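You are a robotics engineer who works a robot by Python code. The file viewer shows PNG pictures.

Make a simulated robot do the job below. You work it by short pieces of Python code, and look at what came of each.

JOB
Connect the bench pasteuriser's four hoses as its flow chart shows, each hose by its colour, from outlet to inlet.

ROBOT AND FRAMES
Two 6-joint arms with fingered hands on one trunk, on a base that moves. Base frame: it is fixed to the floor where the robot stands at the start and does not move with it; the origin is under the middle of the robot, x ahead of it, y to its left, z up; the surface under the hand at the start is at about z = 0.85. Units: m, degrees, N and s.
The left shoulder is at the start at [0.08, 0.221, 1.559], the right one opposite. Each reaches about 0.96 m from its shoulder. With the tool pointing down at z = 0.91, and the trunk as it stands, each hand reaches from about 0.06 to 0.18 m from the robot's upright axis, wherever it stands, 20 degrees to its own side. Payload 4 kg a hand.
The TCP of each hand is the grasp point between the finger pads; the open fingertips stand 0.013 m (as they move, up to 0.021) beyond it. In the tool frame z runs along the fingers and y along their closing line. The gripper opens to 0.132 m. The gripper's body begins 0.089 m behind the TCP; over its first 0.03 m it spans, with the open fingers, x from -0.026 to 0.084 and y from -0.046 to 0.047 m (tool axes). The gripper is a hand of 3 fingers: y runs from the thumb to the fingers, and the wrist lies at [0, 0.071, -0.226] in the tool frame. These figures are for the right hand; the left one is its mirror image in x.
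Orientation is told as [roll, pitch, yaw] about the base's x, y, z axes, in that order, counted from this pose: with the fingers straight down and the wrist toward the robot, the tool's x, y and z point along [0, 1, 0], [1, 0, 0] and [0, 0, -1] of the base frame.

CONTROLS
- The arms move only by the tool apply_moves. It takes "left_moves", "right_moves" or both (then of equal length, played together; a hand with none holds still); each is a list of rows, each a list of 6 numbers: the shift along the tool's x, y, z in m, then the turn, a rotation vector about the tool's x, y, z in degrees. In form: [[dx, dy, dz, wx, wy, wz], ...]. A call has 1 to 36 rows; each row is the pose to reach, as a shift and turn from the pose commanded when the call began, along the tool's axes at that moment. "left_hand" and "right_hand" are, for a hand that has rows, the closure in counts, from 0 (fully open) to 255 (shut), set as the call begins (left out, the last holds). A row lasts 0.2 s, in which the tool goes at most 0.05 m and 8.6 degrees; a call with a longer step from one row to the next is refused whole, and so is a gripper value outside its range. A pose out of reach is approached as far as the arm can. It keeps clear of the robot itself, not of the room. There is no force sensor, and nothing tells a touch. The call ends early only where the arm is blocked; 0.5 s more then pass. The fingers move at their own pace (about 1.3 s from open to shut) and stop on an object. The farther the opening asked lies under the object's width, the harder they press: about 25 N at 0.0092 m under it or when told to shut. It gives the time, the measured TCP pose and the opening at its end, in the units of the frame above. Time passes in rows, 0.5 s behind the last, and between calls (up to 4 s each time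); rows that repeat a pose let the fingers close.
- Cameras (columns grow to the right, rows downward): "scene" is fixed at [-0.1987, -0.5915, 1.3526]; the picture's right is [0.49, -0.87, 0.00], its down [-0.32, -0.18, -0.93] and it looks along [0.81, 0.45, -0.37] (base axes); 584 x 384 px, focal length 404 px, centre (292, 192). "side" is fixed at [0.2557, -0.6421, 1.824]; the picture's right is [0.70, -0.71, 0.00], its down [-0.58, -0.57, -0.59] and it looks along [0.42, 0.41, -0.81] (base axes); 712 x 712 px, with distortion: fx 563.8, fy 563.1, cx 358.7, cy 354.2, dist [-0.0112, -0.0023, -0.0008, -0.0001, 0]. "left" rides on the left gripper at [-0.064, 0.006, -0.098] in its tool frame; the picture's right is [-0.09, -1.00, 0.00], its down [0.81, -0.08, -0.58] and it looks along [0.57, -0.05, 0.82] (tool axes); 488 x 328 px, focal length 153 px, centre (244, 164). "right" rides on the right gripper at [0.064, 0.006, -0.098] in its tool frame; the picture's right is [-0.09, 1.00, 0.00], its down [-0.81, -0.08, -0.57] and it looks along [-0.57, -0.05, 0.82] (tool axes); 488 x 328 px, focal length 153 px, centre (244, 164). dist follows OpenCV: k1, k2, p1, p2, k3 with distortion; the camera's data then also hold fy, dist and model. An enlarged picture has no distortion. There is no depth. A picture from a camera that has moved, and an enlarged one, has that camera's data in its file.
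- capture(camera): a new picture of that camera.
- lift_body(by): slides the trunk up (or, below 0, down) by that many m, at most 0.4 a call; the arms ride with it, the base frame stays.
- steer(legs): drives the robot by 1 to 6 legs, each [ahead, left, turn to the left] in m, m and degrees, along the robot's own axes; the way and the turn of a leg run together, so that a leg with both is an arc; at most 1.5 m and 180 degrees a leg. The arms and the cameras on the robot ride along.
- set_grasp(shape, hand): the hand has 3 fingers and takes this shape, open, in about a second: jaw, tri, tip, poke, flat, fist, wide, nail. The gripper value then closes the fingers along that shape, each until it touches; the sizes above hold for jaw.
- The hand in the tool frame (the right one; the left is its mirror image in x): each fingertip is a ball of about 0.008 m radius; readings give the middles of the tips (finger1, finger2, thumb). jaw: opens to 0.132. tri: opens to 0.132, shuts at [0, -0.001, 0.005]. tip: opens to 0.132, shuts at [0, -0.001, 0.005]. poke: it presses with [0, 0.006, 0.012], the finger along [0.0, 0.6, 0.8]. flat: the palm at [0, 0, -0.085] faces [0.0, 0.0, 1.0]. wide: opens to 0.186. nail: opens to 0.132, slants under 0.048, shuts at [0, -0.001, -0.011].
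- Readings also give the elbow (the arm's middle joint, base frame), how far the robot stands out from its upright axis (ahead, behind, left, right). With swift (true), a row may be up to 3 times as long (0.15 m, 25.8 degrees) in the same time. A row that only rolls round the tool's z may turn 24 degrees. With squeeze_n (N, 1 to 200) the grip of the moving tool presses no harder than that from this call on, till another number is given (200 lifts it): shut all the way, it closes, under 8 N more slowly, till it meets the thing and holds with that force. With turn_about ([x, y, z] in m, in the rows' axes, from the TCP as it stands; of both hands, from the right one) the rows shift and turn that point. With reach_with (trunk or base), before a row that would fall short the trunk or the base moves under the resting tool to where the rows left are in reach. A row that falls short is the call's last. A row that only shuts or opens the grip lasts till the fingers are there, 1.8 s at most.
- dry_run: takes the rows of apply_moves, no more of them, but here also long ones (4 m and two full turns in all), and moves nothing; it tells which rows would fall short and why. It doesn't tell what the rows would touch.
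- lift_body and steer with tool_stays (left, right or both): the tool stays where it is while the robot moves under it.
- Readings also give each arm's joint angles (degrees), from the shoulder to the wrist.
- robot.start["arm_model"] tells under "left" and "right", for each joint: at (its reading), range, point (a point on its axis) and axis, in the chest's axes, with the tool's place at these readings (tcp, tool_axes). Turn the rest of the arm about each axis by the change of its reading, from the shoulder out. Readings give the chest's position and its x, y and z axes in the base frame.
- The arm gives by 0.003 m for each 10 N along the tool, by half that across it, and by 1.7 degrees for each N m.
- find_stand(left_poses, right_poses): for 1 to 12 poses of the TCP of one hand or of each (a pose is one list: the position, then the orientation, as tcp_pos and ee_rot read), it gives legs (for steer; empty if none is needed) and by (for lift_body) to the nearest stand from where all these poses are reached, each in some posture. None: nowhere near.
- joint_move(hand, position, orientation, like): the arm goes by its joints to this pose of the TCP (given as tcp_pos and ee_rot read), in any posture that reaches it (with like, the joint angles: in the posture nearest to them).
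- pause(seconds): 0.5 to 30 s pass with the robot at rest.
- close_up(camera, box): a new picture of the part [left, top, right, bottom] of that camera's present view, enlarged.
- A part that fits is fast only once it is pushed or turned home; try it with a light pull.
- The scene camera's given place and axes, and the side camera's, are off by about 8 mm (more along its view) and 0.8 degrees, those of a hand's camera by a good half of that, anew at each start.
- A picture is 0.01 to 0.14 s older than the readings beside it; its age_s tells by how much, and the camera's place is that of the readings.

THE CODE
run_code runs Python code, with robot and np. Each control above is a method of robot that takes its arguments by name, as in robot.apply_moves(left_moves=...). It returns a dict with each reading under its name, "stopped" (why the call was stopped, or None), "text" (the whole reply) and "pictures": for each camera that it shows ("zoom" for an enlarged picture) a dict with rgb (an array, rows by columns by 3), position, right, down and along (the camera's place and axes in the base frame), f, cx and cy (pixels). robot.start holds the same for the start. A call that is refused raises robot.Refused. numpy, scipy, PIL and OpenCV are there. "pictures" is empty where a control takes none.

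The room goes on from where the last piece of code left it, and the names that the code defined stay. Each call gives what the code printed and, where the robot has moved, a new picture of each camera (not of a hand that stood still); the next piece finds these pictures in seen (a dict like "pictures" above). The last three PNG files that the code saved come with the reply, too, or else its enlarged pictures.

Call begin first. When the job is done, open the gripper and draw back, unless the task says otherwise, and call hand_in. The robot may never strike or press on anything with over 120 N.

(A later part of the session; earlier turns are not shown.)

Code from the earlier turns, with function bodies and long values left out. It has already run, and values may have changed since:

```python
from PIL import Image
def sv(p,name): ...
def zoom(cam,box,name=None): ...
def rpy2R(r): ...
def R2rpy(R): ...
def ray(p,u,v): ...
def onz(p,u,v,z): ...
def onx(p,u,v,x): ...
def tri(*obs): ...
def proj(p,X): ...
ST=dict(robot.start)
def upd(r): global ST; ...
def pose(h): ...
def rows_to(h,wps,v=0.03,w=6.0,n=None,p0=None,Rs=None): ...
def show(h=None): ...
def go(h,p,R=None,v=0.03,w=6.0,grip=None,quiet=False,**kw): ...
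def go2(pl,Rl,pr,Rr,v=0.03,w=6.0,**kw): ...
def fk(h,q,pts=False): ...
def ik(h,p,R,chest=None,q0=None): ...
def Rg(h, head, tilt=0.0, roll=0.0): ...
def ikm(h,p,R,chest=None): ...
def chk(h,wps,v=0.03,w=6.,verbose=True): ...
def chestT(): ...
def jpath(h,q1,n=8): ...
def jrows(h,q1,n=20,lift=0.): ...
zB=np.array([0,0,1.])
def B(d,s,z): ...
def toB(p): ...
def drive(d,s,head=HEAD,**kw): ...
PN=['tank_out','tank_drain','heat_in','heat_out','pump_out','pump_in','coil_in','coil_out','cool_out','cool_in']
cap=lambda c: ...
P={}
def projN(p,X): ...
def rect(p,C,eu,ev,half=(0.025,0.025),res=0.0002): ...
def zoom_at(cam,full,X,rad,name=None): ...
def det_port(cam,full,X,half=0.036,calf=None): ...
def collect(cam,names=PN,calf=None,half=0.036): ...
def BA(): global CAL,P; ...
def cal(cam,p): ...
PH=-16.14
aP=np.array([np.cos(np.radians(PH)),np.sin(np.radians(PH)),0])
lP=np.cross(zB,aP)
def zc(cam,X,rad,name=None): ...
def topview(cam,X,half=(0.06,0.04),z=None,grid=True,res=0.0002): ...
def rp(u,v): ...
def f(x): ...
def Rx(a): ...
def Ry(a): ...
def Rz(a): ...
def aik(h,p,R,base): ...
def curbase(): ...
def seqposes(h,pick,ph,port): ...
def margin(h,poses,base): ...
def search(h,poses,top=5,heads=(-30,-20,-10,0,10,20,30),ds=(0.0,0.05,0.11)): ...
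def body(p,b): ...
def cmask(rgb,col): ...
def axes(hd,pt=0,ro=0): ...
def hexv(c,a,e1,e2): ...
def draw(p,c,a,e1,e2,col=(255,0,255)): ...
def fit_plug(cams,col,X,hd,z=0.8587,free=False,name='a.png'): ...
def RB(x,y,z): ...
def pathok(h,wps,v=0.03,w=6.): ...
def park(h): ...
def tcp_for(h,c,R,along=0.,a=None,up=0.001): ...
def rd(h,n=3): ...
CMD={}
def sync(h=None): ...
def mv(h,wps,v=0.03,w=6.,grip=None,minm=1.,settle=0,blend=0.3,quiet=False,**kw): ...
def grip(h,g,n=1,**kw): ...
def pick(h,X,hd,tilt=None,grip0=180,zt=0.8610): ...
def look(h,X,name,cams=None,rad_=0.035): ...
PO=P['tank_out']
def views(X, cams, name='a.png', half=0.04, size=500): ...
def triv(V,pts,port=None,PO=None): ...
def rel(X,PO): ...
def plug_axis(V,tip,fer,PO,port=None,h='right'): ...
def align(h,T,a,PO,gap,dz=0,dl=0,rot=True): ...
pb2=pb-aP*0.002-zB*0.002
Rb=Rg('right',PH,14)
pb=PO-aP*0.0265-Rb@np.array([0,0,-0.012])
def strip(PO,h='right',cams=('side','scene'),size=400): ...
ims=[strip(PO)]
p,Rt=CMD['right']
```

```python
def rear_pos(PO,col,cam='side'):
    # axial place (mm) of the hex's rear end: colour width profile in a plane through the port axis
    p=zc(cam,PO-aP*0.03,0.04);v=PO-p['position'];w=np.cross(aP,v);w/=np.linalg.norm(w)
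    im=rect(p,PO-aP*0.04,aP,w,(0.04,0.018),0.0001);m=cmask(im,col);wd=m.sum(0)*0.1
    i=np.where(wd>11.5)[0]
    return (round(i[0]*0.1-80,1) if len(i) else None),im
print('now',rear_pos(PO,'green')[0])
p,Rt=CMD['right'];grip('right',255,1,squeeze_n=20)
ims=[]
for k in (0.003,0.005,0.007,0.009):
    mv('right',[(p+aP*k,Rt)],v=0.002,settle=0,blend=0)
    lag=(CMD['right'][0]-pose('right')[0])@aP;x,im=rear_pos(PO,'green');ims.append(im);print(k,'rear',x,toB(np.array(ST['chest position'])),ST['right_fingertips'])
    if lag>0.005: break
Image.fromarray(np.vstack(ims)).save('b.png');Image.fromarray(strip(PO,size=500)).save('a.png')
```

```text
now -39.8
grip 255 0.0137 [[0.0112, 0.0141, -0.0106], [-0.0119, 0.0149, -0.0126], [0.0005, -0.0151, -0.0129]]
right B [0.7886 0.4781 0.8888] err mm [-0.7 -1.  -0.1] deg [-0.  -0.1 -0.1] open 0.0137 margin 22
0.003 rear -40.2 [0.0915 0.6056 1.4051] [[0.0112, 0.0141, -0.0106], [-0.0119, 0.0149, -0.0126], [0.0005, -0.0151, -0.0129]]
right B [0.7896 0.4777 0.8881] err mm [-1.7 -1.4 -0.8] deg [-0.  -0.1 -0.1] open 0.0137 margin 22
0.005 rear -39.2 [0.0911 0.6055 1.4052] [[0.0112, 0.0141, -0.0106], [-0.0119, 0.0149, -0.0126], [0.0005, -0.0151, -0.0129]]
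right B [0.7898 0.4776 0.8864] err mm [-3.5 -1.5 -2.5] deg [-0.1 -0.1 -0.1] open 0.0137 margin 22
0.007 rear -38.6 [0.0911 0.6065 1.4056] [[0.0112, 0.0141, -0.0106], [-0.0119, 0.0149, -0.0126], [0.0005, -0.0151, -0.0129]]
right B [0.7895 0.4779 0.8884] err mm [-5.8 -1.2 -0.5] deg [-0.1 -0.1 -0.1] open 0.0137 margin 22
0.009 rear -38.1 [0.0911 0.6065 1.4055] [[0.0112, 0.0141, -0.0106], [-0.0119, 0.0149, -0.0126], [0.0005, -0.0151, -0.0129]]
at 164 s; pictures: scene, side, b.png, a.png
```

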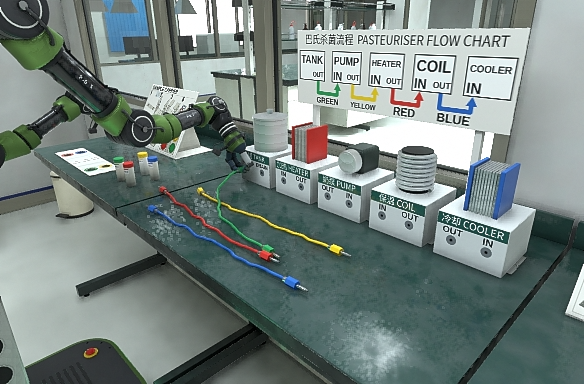

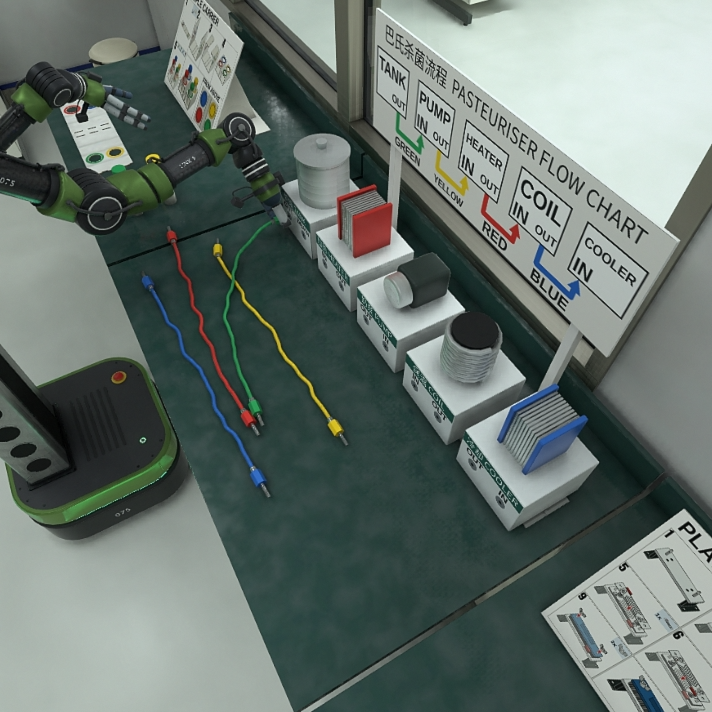

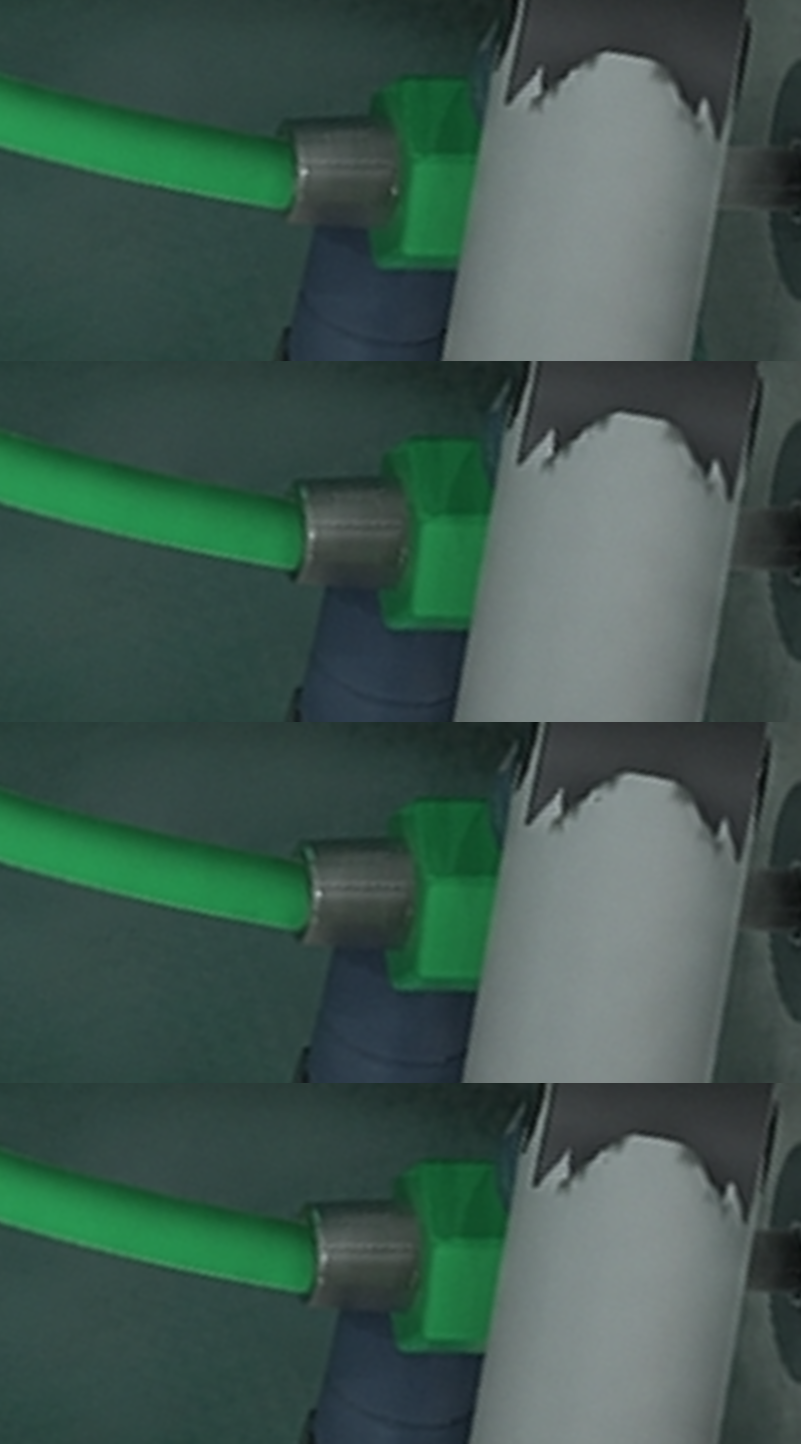

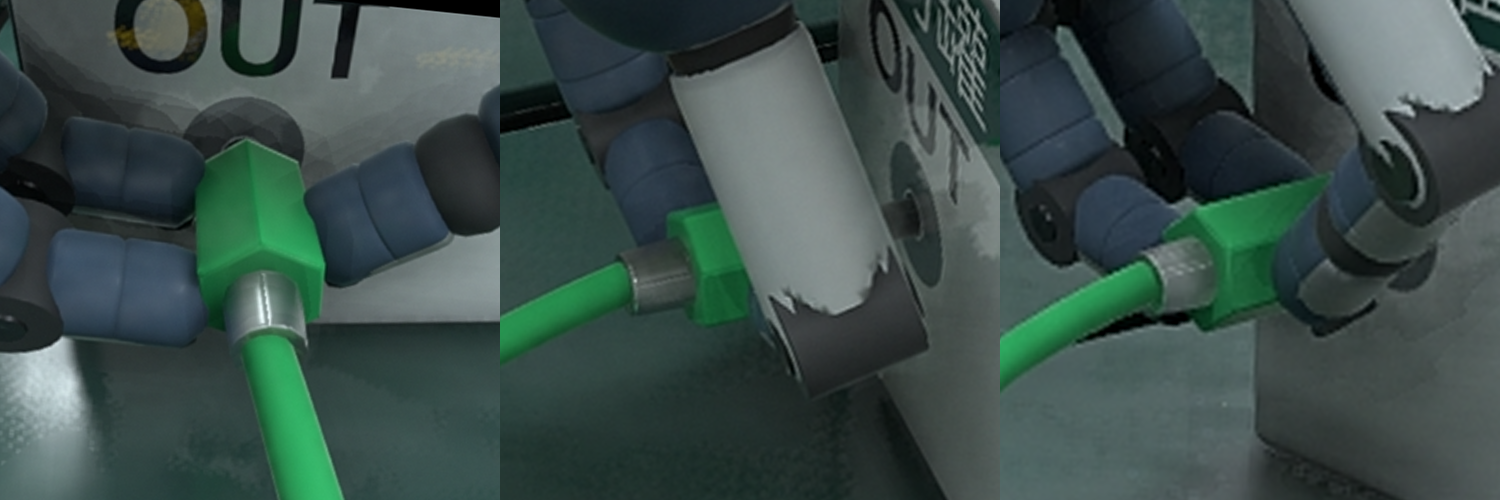

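```python
def ports_now(cam,names=PN):
    full=cap(cam)
    for n in names:
        o=det_port(cam,full,P[n],0.03,cal)
        if o:
            oo=cal(cam,full)['position'];d=o['Y']-oo;Y=oo+d*((P[n]-oo)@lP)/(d@lP);print(cam,n,rel(Y,P[n]).round(1),round(o['score'],2))
ports_now('scene',['tank_drain','heat_in','cool_in'])
p,Rt=CMD['right']
mv('right',[(p-aP*0.006,Rt)],v=0.002,settle=1,blend=0)
print(rear_pos(PO,'green')[0]);ports_now('scene',['tank_drain','heat_in','cool_in']);ports_now('side',['tank_drain','heat_in','cool_in'])
Image.fromarray(strip(PO,size=500)).save('a.png')
```

```text
scene tank_drain [0.1 0.  0. ] 0.95
scene heat_in [ 0.1 -0.  -0. ] 0.96
scene cool_in [ 0.1  0.  -0. ] 0.97
right B [0.79   0.4783 0.889 ] err mm [ 0.7 -0.8  0.1] deg [-0.  -0.2 -0.1] open 0.0137 margin 22
-37.5
scene tank_drain [0.1 0.  0. ] 0.95
scene heat_in [ 0.1 -0.  -0. ] 0.97
scene cool_in [ 0.1 -0.  -0. ] 0.97
side tank_drain [-0.1  0.   0.2] 0.96
side heat_in [-0.  0.  0.] 0.96
side cool_in [ 0.1 -0.  -0.2] 0.97
at 165 s; pictures: scene, side, a.png
```

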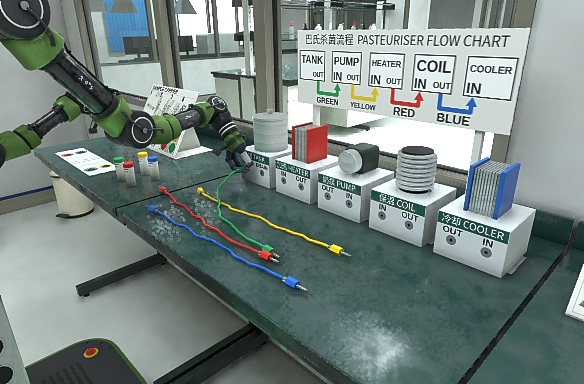

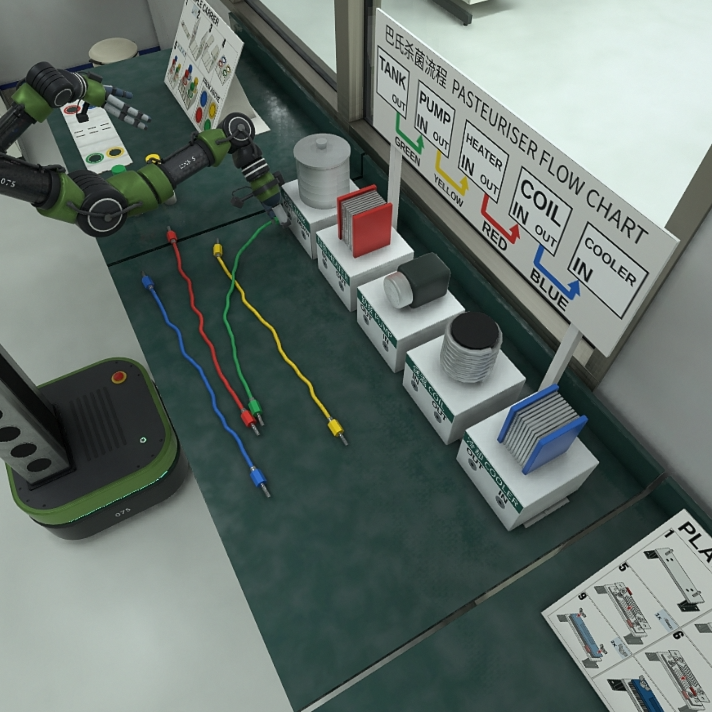

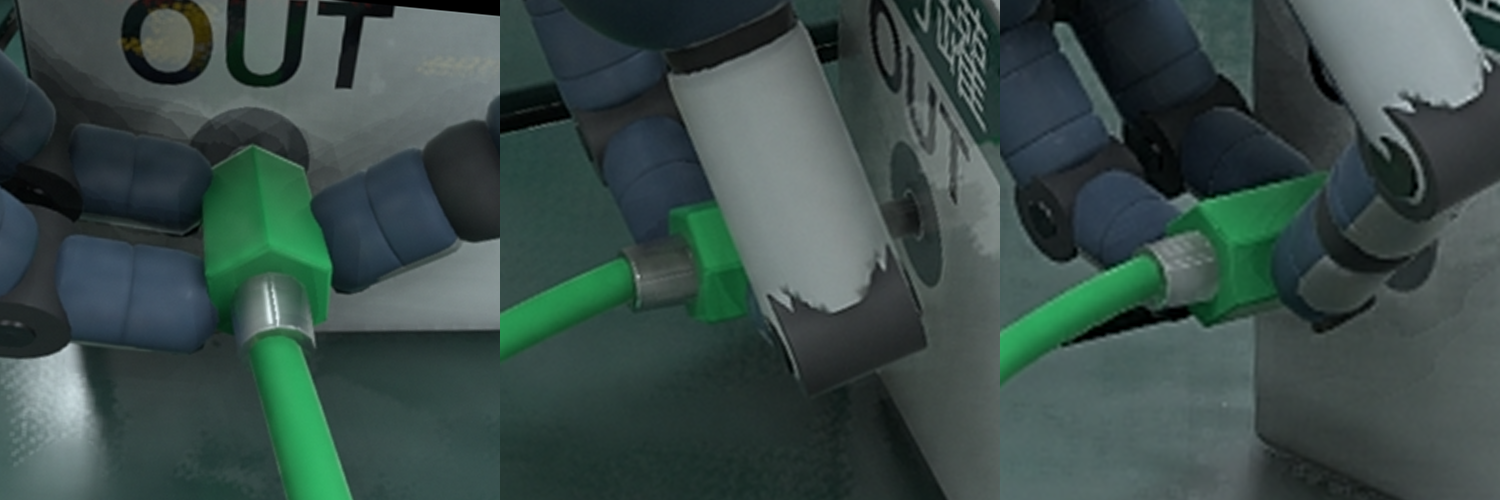

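```python
V=views(PO-aP*0.028,['right','side','scene'],half=0.035,size=600)
z1=zc('left',PO-aP*0.02+zB*0.03,0.06,'b.png')
print([projN(v,PO).round() for v in V],[projN(v,PO-aP*0.047).round() for v in V])
```

```text
[array([286., 177.]), array([526., 250.]), array([491., 256.])] [array([313., 420.]), array([146., 335.]), array([168., 330.])]
at 165 s; pictures: a.png, b.png
```

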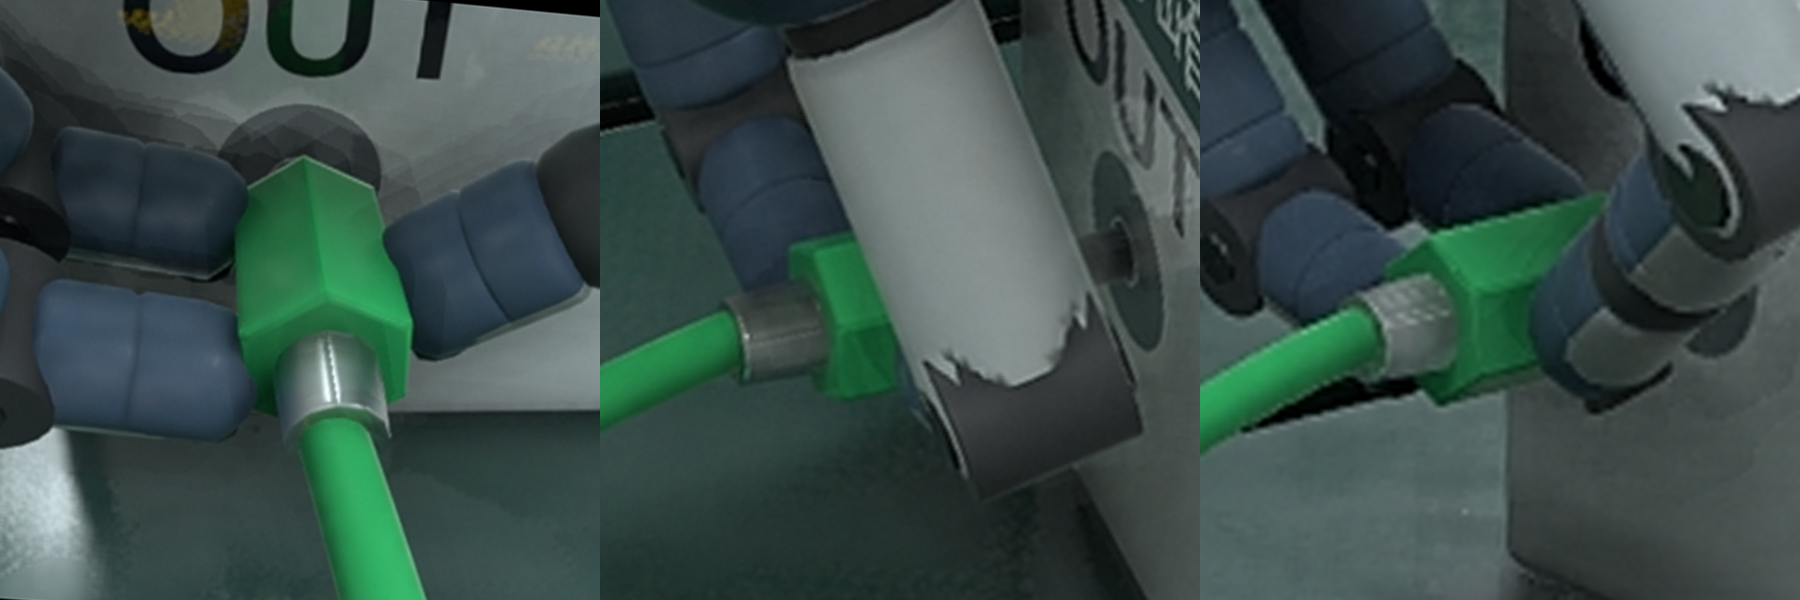

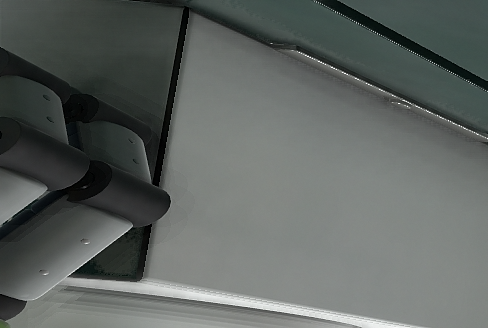

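```python
def prof(PO,cam='side'):
    p=zc(cam,PO-aP*0.03,0.04);v=PO-p['position'];w=np.cross(aP,v);w/=np.linalg.norm(w)
    if w[2]>0:w=-w
    return rect(p,PO-aP*0.035,aP,w,(0.045,0.018),0.0001)
def hose_end(im,col):
    # where the coloured hose meets the ferrule, along the port axis (mm from the face), and its offset across
    m=cmask(im,col)[130:230].astype(float);pr=m.sum(0)
    i=np.where(pr[100:]<12)[0][0]+100
    rows=np.where(cmask(im,col)[:,i-25]>0)[0]
    return round(i*0.1-80,1),round((rows.mean()-180)*0.1,1)
def st(h,PO,col,tag=''):
    im=prof(PO);lag=rel(CMD[h][0],pose(h)[0]);print(tag,'hose end',hose_end(im,col),'lag',lag.round(1),'open',ST[h+'_opening']);return im
ims=[st('right',PO,'green','start')]
p,Rt=CMD['right']
for k in (0.002,0.004,0.004,0.004,0.0,-0.002,-0.003,-0.003):
    mv('right',[(p+aP*k,Rt)],v=0.002,settle=1,blend=0,quiet=True);ims.append(st('right',PO,'green',k))
Image.fromarray(np.vstack([ims[0],ims[4],ims[-1]])).save('a.png')
```

```text
start hose end (np.float64(-47.9), np.float64(0.4)) lag [-0.7  0.8 -0.1] open 0.0137
0.002 hose end (np.float64(-47.8), np.float64(0.3)) lag [1.2 1.  0.1] open 0.0138
0.004 hose end (np.float64(-48.0), np.float64(1.0)) lag [1.4 0.6 1. ] open 0.0139
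0.004 hose end (np.float64(-48.0), np.float64(1.0)) lag [1.3 0.6 1.1] open 0.0139
0.004 hose end (np.float64(-48.0), np.float64(0.9)) lag [1.3 0.6 1.1] open 0.0139
0.0 hose end (np.float64(-47.9), np.float64(0.4)) lag [-2.1  0.2  0.5] open 0.0139
-0.002 hose end (np.float64(-50.5), np.float64(0.3)) lag [-0.7 -0.5  0.4] open 0.0138
-0.003 hose end (np.float64(-51.2), np.float64(0.8)) lag [0.4 0.5 0.7] open 0.0138
-0.003 hose end (np.float64(-51.5), np.float64(0.7)) lag [0.5 0.5 0.7] open 0.0138
at 170 s; pictures: scene, right, side, a.png
```

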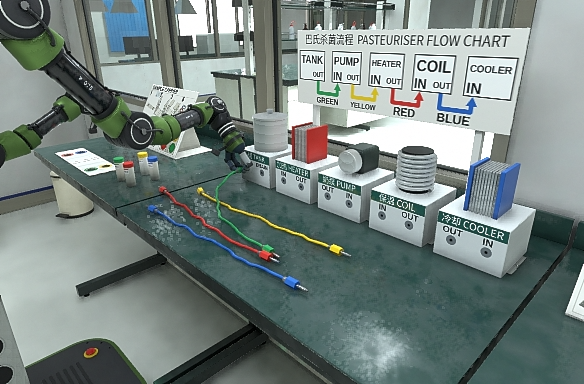

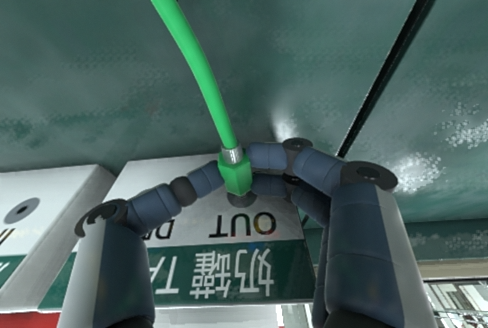

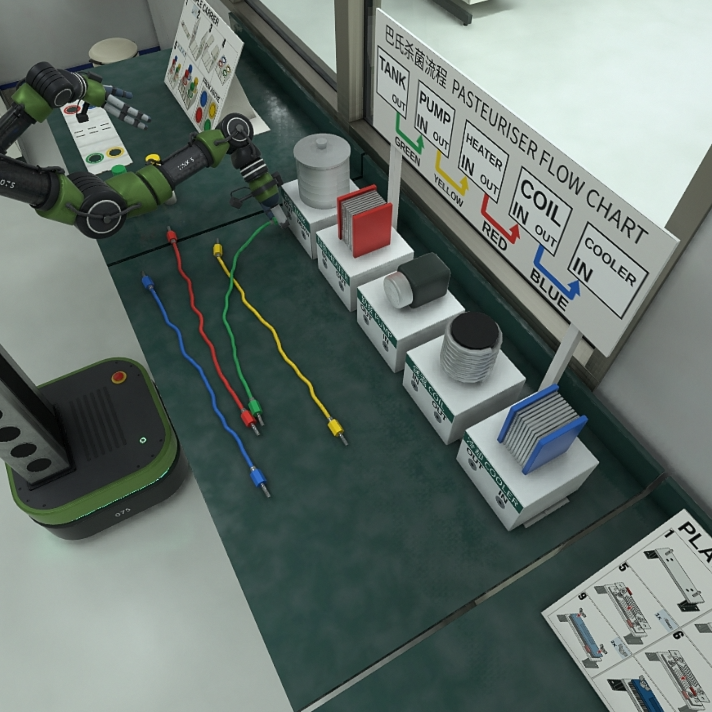

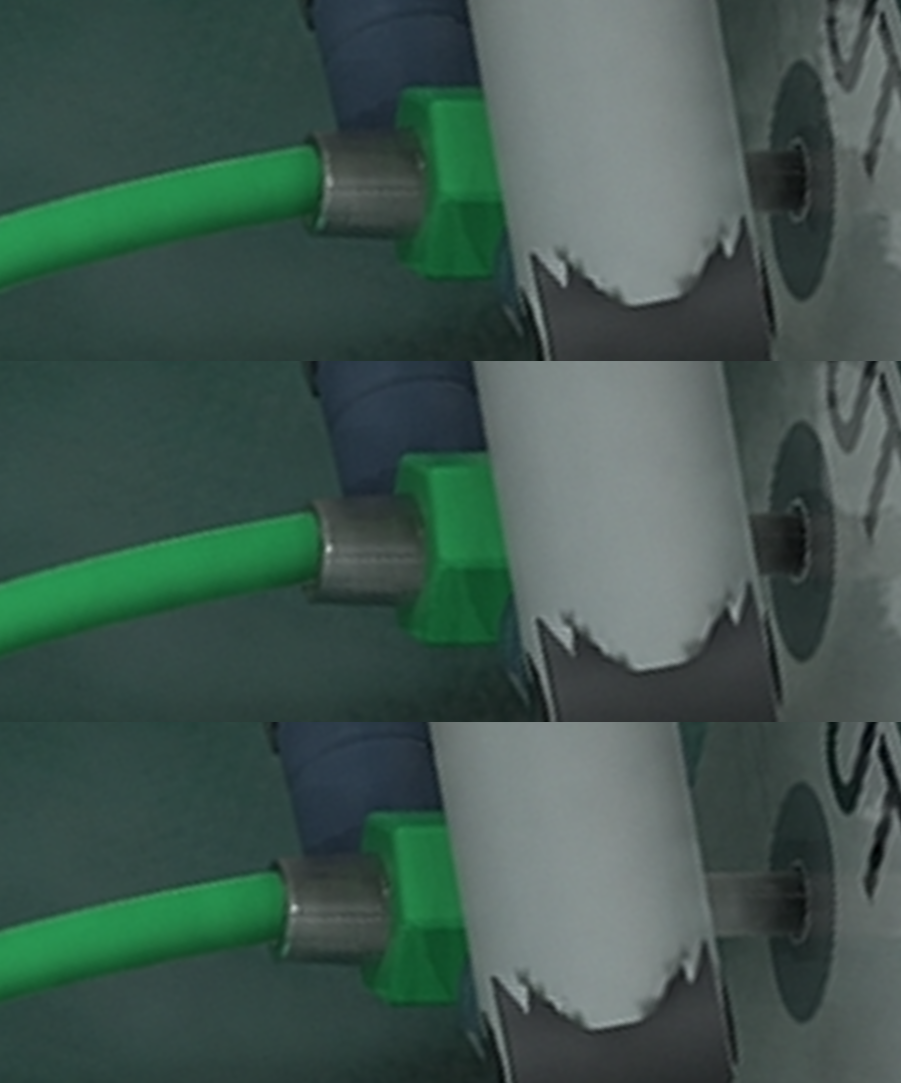

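```python
p,Rt=CMD['right']
def stepk(h,PO,col,p,Rt,ks):
    ims=[]
    for k in ks:
        mv(h,[(p+aP*k/1000,Rt)],v=0.002,settle=1,blend=0,quiet=True);ims.append(st(h,PO,col,k))
    return ims
ims=stepk('right',PO,'green',p,Rt,[-2,-1,0,1,2,3,4,5,6,7,8,9,10])
Image.fromarray(np.vstack([ims[0],ims[6],ims[-1]])).save('a.png')
```

```text
-2 hose end (np.float64(-53.1), np.float64(1.0)) lag [-3.4  0.8  0.4] open 0.0138
-1 hose end (np.float64(-53.1), np.float64(1.2)) lag [ 0.3  0.3 -0.2] open 0.0135
0 hose end (np.float64(-52.6), np.float64(0.3)) lag [-0.4  0.2  0.2] open 0.0133
1 hose end (np.float64(-51.4), np.float64(-0.0)) lag [ 0.7  0.2 -0.8] open 0.0132
2 hose end (np.float64(-50.2), np.float64(-0.6)) lag [ 0.7  0.2 -1.3] open 0.0131
3 hose end (np.float64(-49.4), np.float64(-0.2)) lag [-0.2  0.9 -0.9] open 0.0128
4 hose end (np.float64(-49.2), np.float64(-0.1)) lag [ 0.6  0.9 -0.8] open 0.0124
5 hose end (np.float64(-48.7), np.float64(-0.4)) lag [ 2.   0.1 -1. ] open 0.0124
6 hose end (np.float64(-48.3), np.float64(-0.1)) lag [ 2.7  0.3 -1. ] open 0.0124
7 hose end (np.float64(-47.9), np.float64(0.1)) lag [ 3.1 -0.1 -0.6] open 0.0124
8 hose end (np.float64(-47.5), np.float64(0.4)) lag [ 3.5  0.1 -0.4] open 0.0124
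9 hose end (np.float64(-46.9), np.float64(0.4)) lag [ 4.6 -0.5  0.9] open 0.0124
10 hose end (np.float64(-44.6), np.float64(0.4)) lag [2.  0.7 0.7] open 0.0125
at 178 s; pictures: scene, right, side, a.png
```

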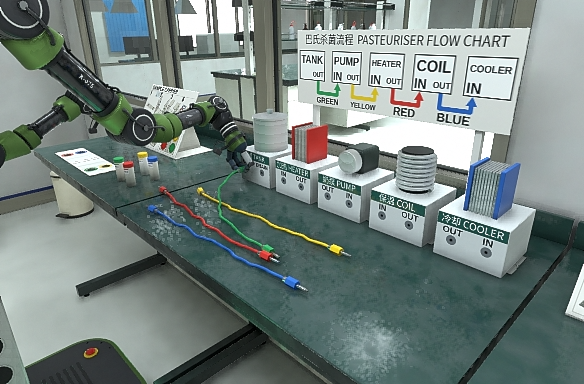

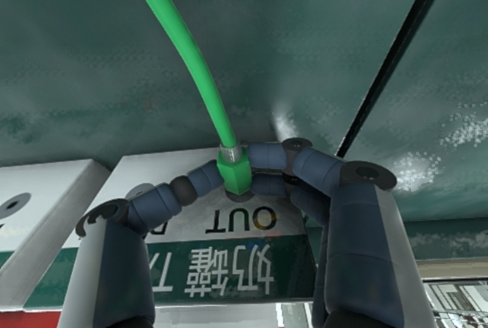

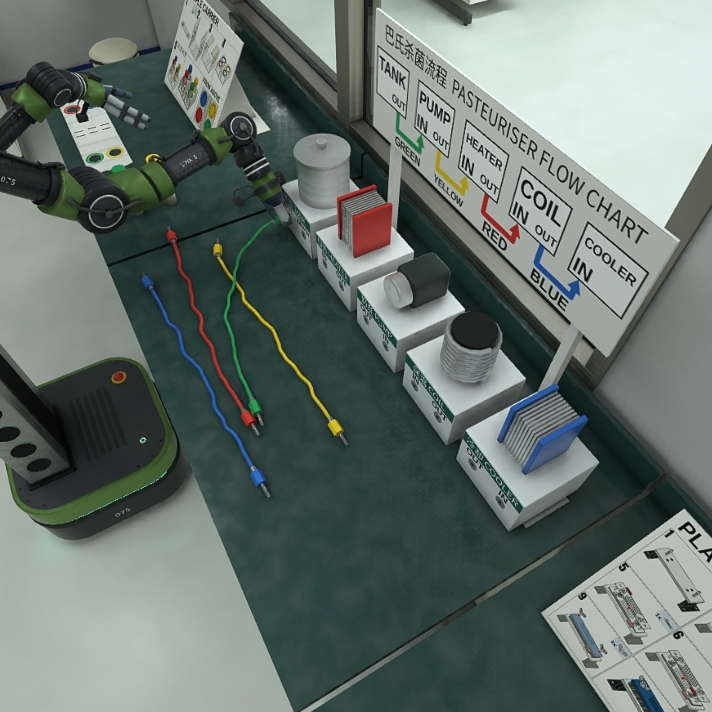

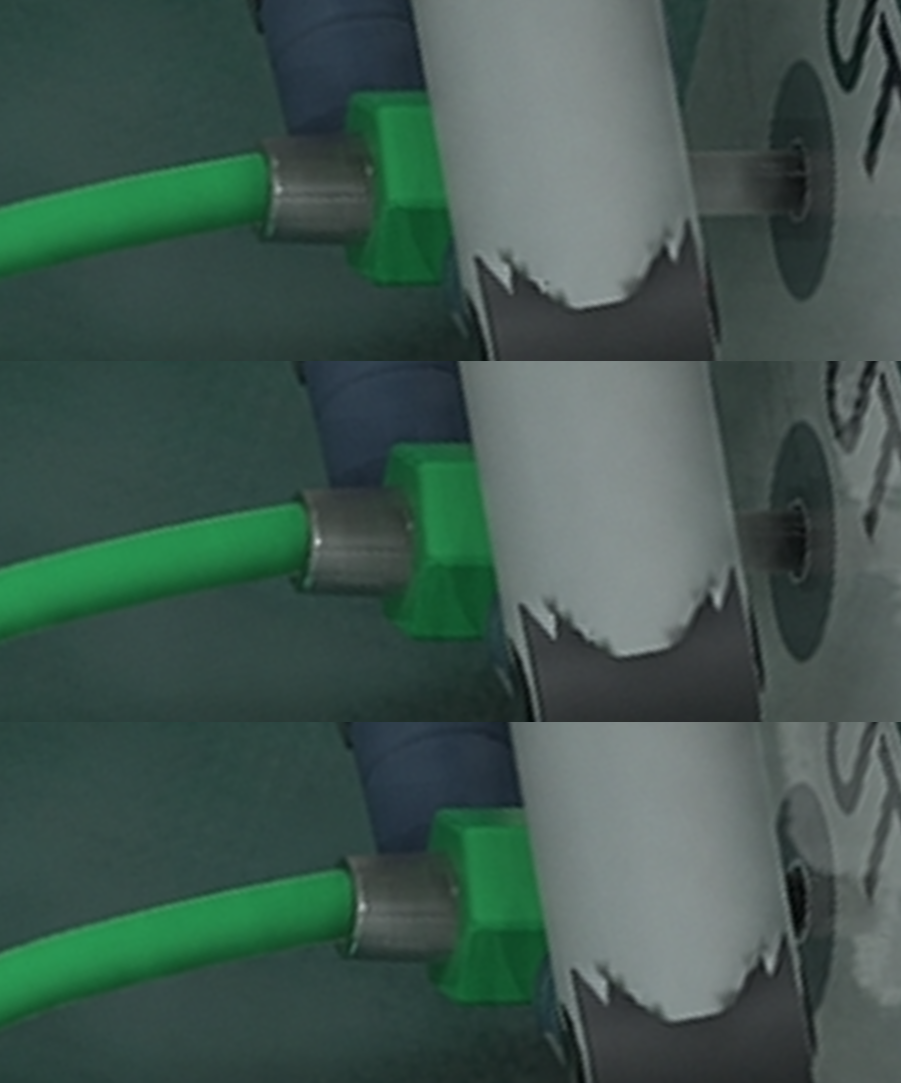

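```python
ims=stepk('right',PO,'green',p,Rt,[10,11,12,13,14])
Image.fromarray(strip(PO,size=500)).save('a.png')
```

```text
10 hose end (np.float64(-44.6), np.float64(0.4)) lag [2.  0.7 0.6] open 0.0125
11 hose end (np.float64(-43.9), np.float64(0.2)) lag [ 1.8  0.4 -1. ] open 0.0125
12 hose end (np.float64(-42.7), np.float64(0.0)) lag [ 2.3  0.  -1.2] open 0.0129
13 hose end (np.float64(-42.6), np.float64(-0.2)) lag [ 3.1  0.1 -1.1] open 0.0131
14 hose end (np.float64(-42.0), np.float64(-0.1)) lag [ 3.8  0.1 -1.2] open 0.0131
at 181 s; pictures: scene, side, a.png
```

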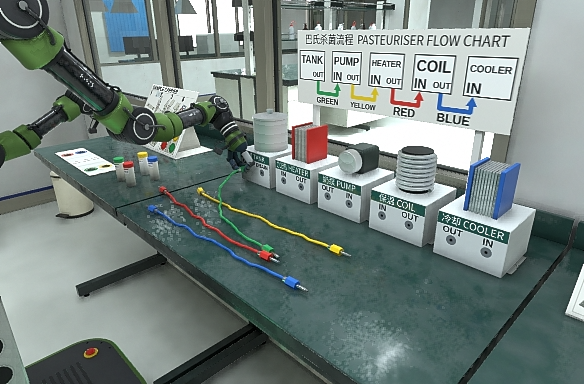

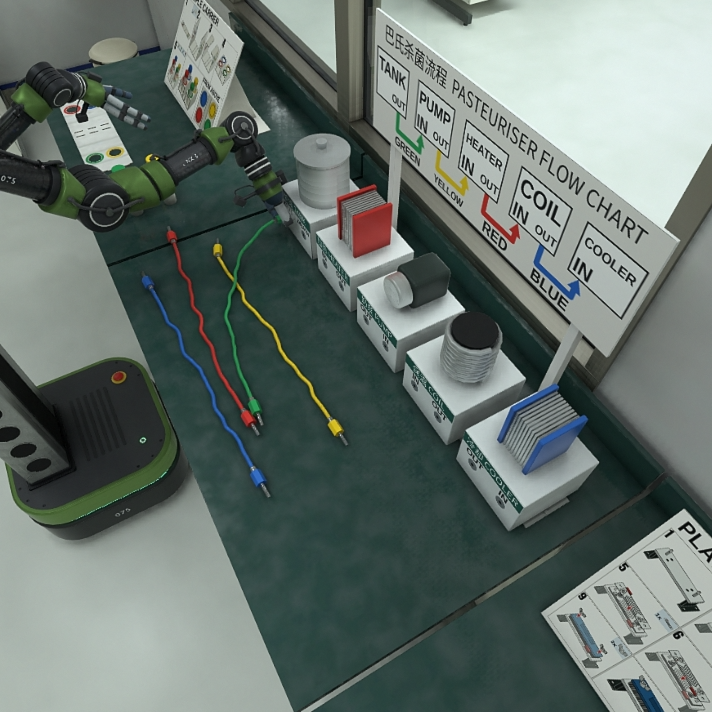

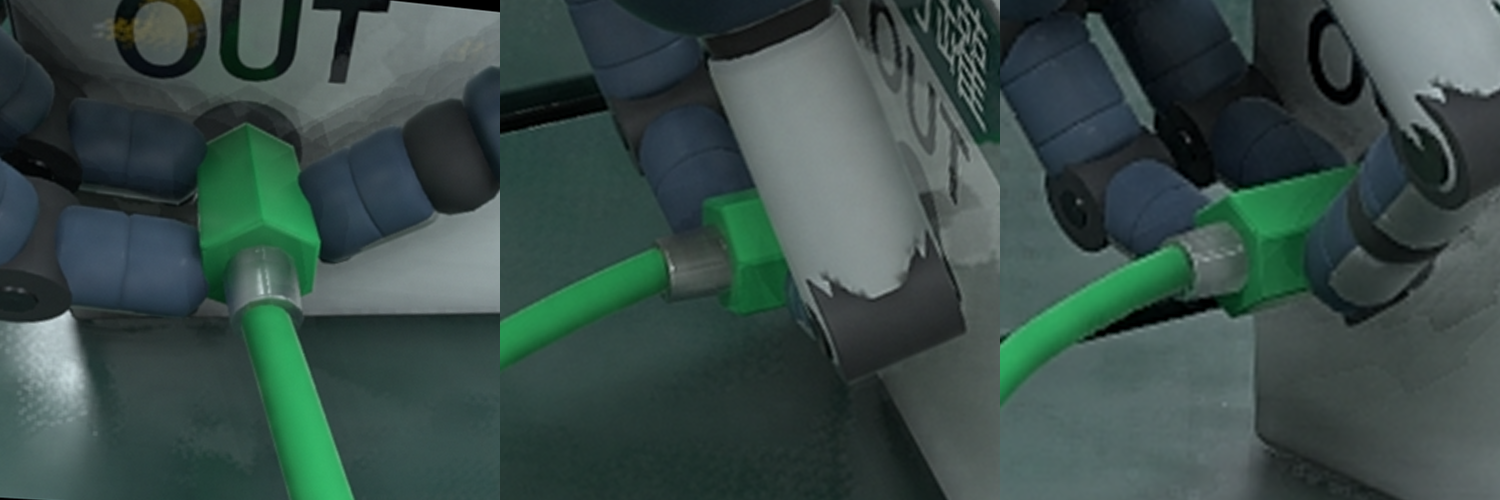

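```python
mv('right',[(p+aP*0.011,Rt)],v=0.003,blend=0,quiet=True)
grip('right',205,1);sync('right')
im=st('right',PO,'green','released');Image.fromarray(strip(PO,size=500)).save('b.png')
Rb=Rg('right',PH,14)
pb=PO-aP*0.0255-Rb@np.array([0,0,-0.012])
mv('right',[(pb,Rb)],v=0.003,w=3,settle=1)
grip('right',255,3,squeeze_n=20)
im=st('right',PO,'green','regripped')
p,Rt=CMD['right']
ims=stepk('right',PO,'green',p,Rt,[2,4,5,6,7,8,9])
Image.fromarray(strip(PO,size=500)).save('a.png')
```

```text
grip 205 0.0267 [[0.0107, 0.0212, -0.0102], [-0.0122, 0.0225, -0.0122], [-0.0006, -0.0212, -0.0124]]
released hose end (np.float64(-42.0), np.float64(0.2)) lag [0. 0. 0.] open 0.0267
right B [0.7931 0.4805 0.8894] err mm [2.7 1.4 0.4] deg [ 0.4  0.1 -0.1] open 0.0255 margin 22
grip 255 0.0138 [[0.0113, 0.0121, -0.0108], [-0.0122, 0.0132, -0.0109], [-0.0002, -0.0169, -0.0123]]
regripped hose end (np.float64(-42.3), np.float64(-0.1)) lag [-1.9 -1.8  0.3] open 0.0138
2 hose end (np.float64(-42.3), np.float64(-0.2)) lag [-0.2 -1.8  0.3] open 0.0138
4 hose end (np.float64(-42.3), np.float64(-0.2)) lag [ 1.6 -1.7  0.5] open 0.0137
5 hose end (np.float64(-41.6), np.float64(-0.6)) lag [ 2.3 -0.7  0.2] open 0.0137
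6 hose end (np.float64(-39.9), np.float64(-0.6)) lag [ 1.  -1.   0.1] open 0.0137
7 hose end (np.float64(-39.7), np.float64(-0.4)) lag [ 1.7 -1.1  0.2] open 0.0138
8 hose end (np.float64(-39.5), np.float64(-0.6)) lag [ 2.6 -1.1  0.2] open 0.0138
9 hose end (np.float64(-38.9), np.float64(-0.4)) lag [ 3.  -1.2  0.9] open 0.0138
at 190 s; pictures: scene, side, b.png, a.png
```

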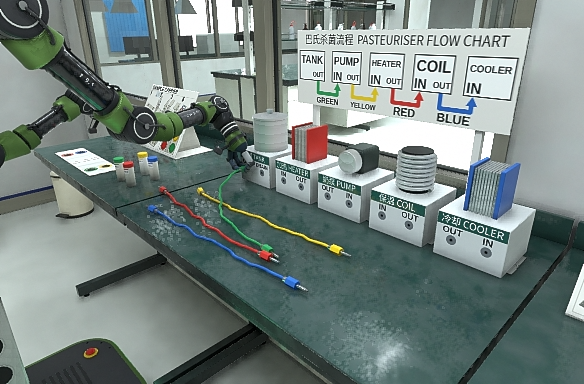

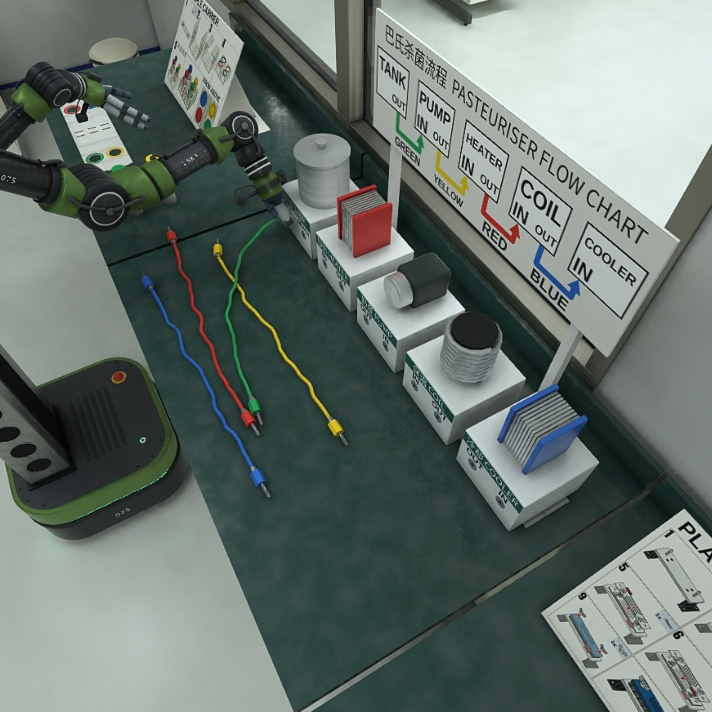

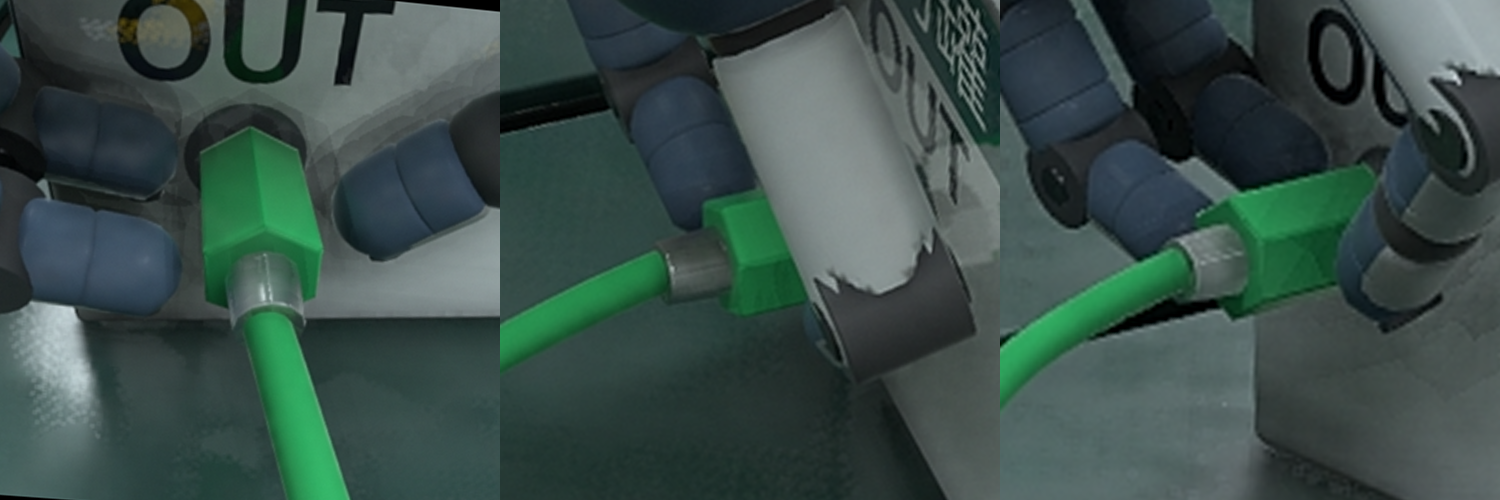

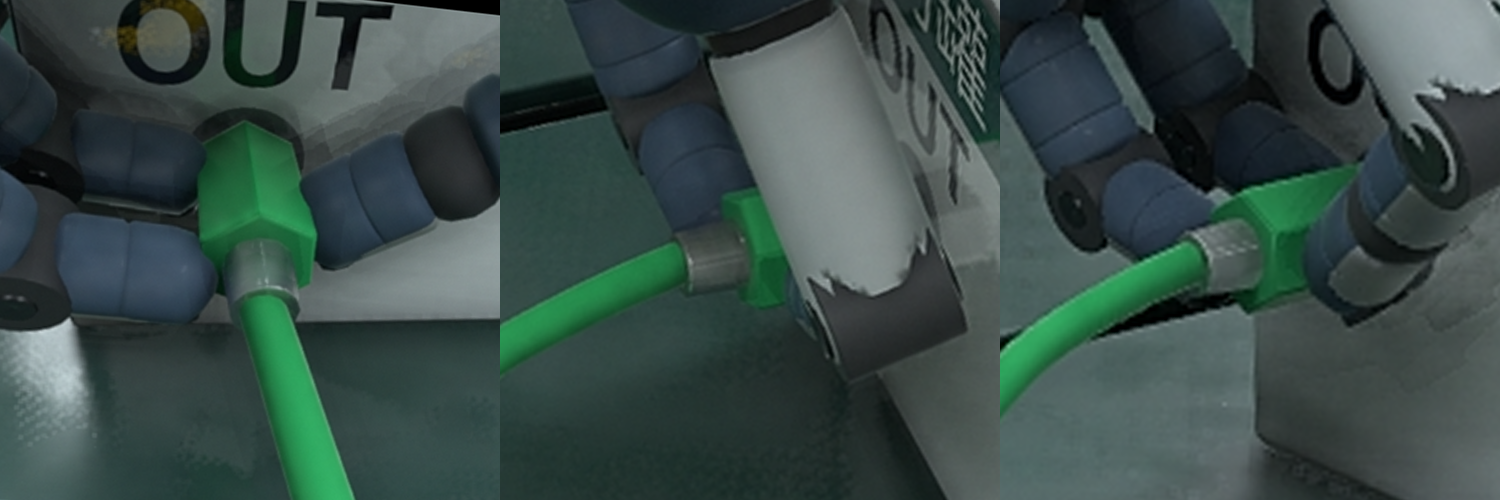

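```python
mv('right',[(p+aP*0.006,Rt)],v=0.003,blend=0,quiet=True)
grip('right',205,1)
mv('right',[(p+aP*0.0005,Rt)],v=0.003,settle=1,blend=0)
grip('right',255,3,squeeze_n=20)
im=st('right',PO,'green','regripped')
p,Rt=CMD['right']
ims=stepk('right',PO,'green',p,Rt,[2,4,5,6,7,8])
Image.fromarray(strip(PO,size=500)).save('a.png')
```

```text
grip 205 0.0235 [[0.0114, 0.0172, -0.0113], [-0.0112, 0.018, -0.0124], [-0.0002, -0.0211, -0.0132]]
right B [0.7929 0.4811 0.889 ] err mm [ 1.2  1.6 -0.1] deg [ 0.3  0.1 -0. ] open 0.0236 margin 22
grip 255 0.014 [[0.0123, 0.0125, -0.0117], [-0.0121, 0.0144, -0.0106], [0.0001, -0.0164, -0.0128]]
regripped hose end (np.float64(-39.1), np.float64(-0.7)) lag [-0.7 -1.1  1.4] open 0.014
2 hose end (np.float64(-39.1), np.float64(-0.7)) lag [ 0.9 -1.   1.6] open 0.0139
4 hose end (np.float64(-39.1), np.float64(-0.7)) lag [ 2.7 -1.   1.5] open 0.0142
5 hose end (np.float64(-38.8), np.float64(-0.7)) lag [ 1.4 -1.   1.8] open 0.0142
6 hose end (np.float64(-38.1), np.float64(-0.9)) lag [ 3.  -1.6  0.2] open 0.0142
7 hose end (np.float64(-37.3), np.float64(-0.8)) lag [ 2.1 -0.9  1.3] open 0.0142
8 hose end (np.float64(-37.2), np.float64(-0.8)) lag [ 2.9 -0.9  1.4] open 0.0143
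at 198 s; pictures: scene, side, a.png
```

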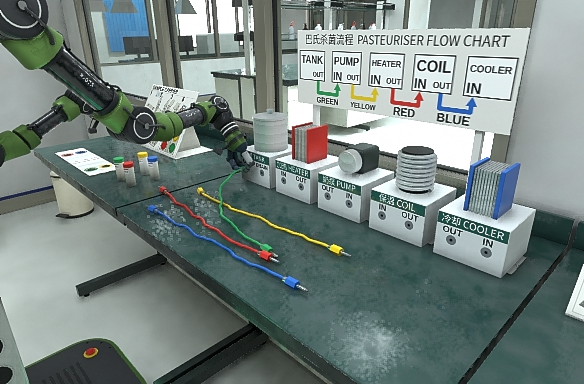

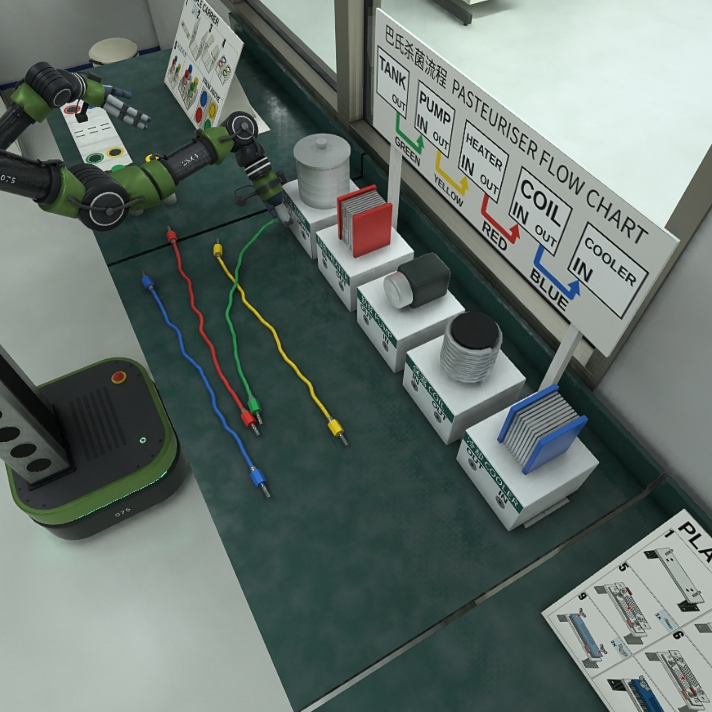

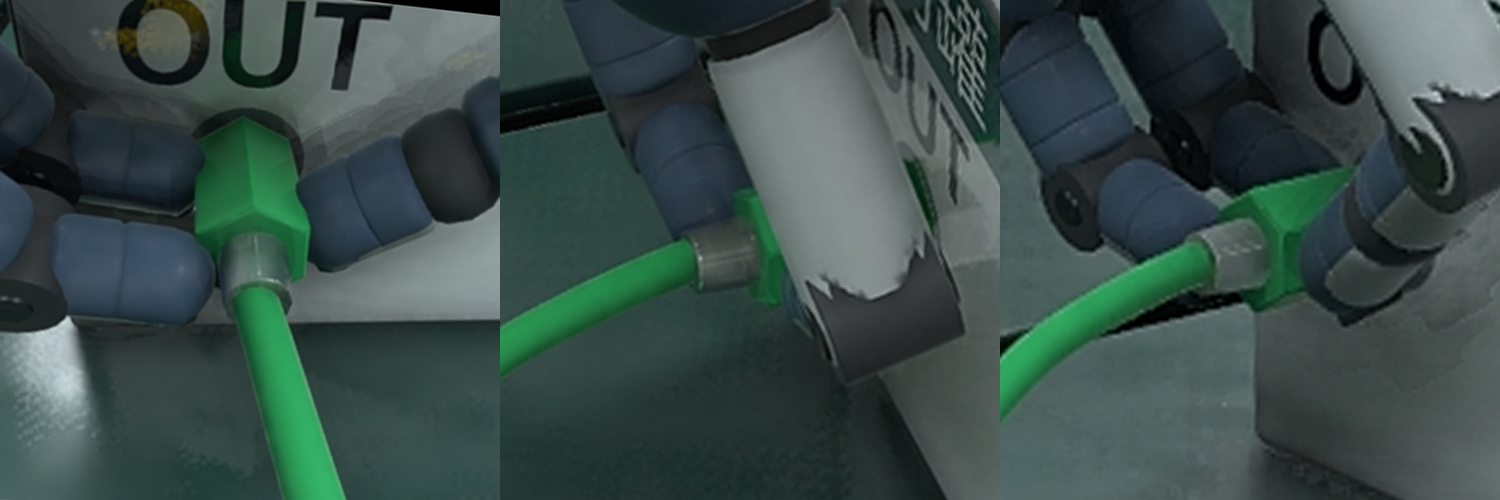

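```python
ims=stepk('right',PO,'green',p,Rt,[9,10,6,4,3,6,9,6])
grip('right',195,2)
p,Rt=CMD['right']
mv('right',[(p-aP*0.012+zB*0.015,Rt),(p-aP*0.06+zB*0.07,Rt)],v=0.012,settle=1)
im=st('right',PO,'green','free')
Image.fromarray(strip(PO,size=500)).save('a.png')
```

```text
9 hose end (np.float64(-37.3), np.float64(-0.8)) lag [ 3.8 -0.9  1.5] open 0.0143
10 hose end (np.float64(-37.2), np.float64(-0.8)) lag [ 4.7 -0.9  1.5] open 0.0143
6 hose end (np.float64(-37.3), np.float64(-0.8)) lag [ 1.1 -0.9  1.4] open 0.0143
4 hose end (np.float64(-37.2), np.float64(-0.8)) lag [-0.7 -0.8  1.3] open 0.0142
3 hose end (np.float64(-37.3), np.float64(-0.8)) lag [-1.6 -0.8  1.2] open 0.0142
6 hose end (np.float64(-37.2), np.float64(-0.8)) lag [ 1.1 -0.8  1.2] open 0.0142
9 hose end (np.float64(-37.2), np.float64(-0.8)) lag [ 3.9 -0.6  1.3] open 0.0142
6 hose end (np.float64(-37.1), np.float64(-0.8)) lag [ 0.9 -0.7  1.3] open 0.0143
grip 195 0.0327 [[0.0121, 0.0238, -0.0117], [-0.012, 0.0255, -0.0116], [-0.0003, -0.0258, -0.0124]]
right B [0.7399 0.4798 0.9617] err mm [2.2 0.2 2.6] deg [0.2 0.1 0.1] open 0.0321 margin 9
free hose end (np.float64(-37.0), np.float64(0.0)) lag [-1.6 -0.1 -1.8] open 0.0321
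at 207 s; pictures: scene, right, side, a.png
```

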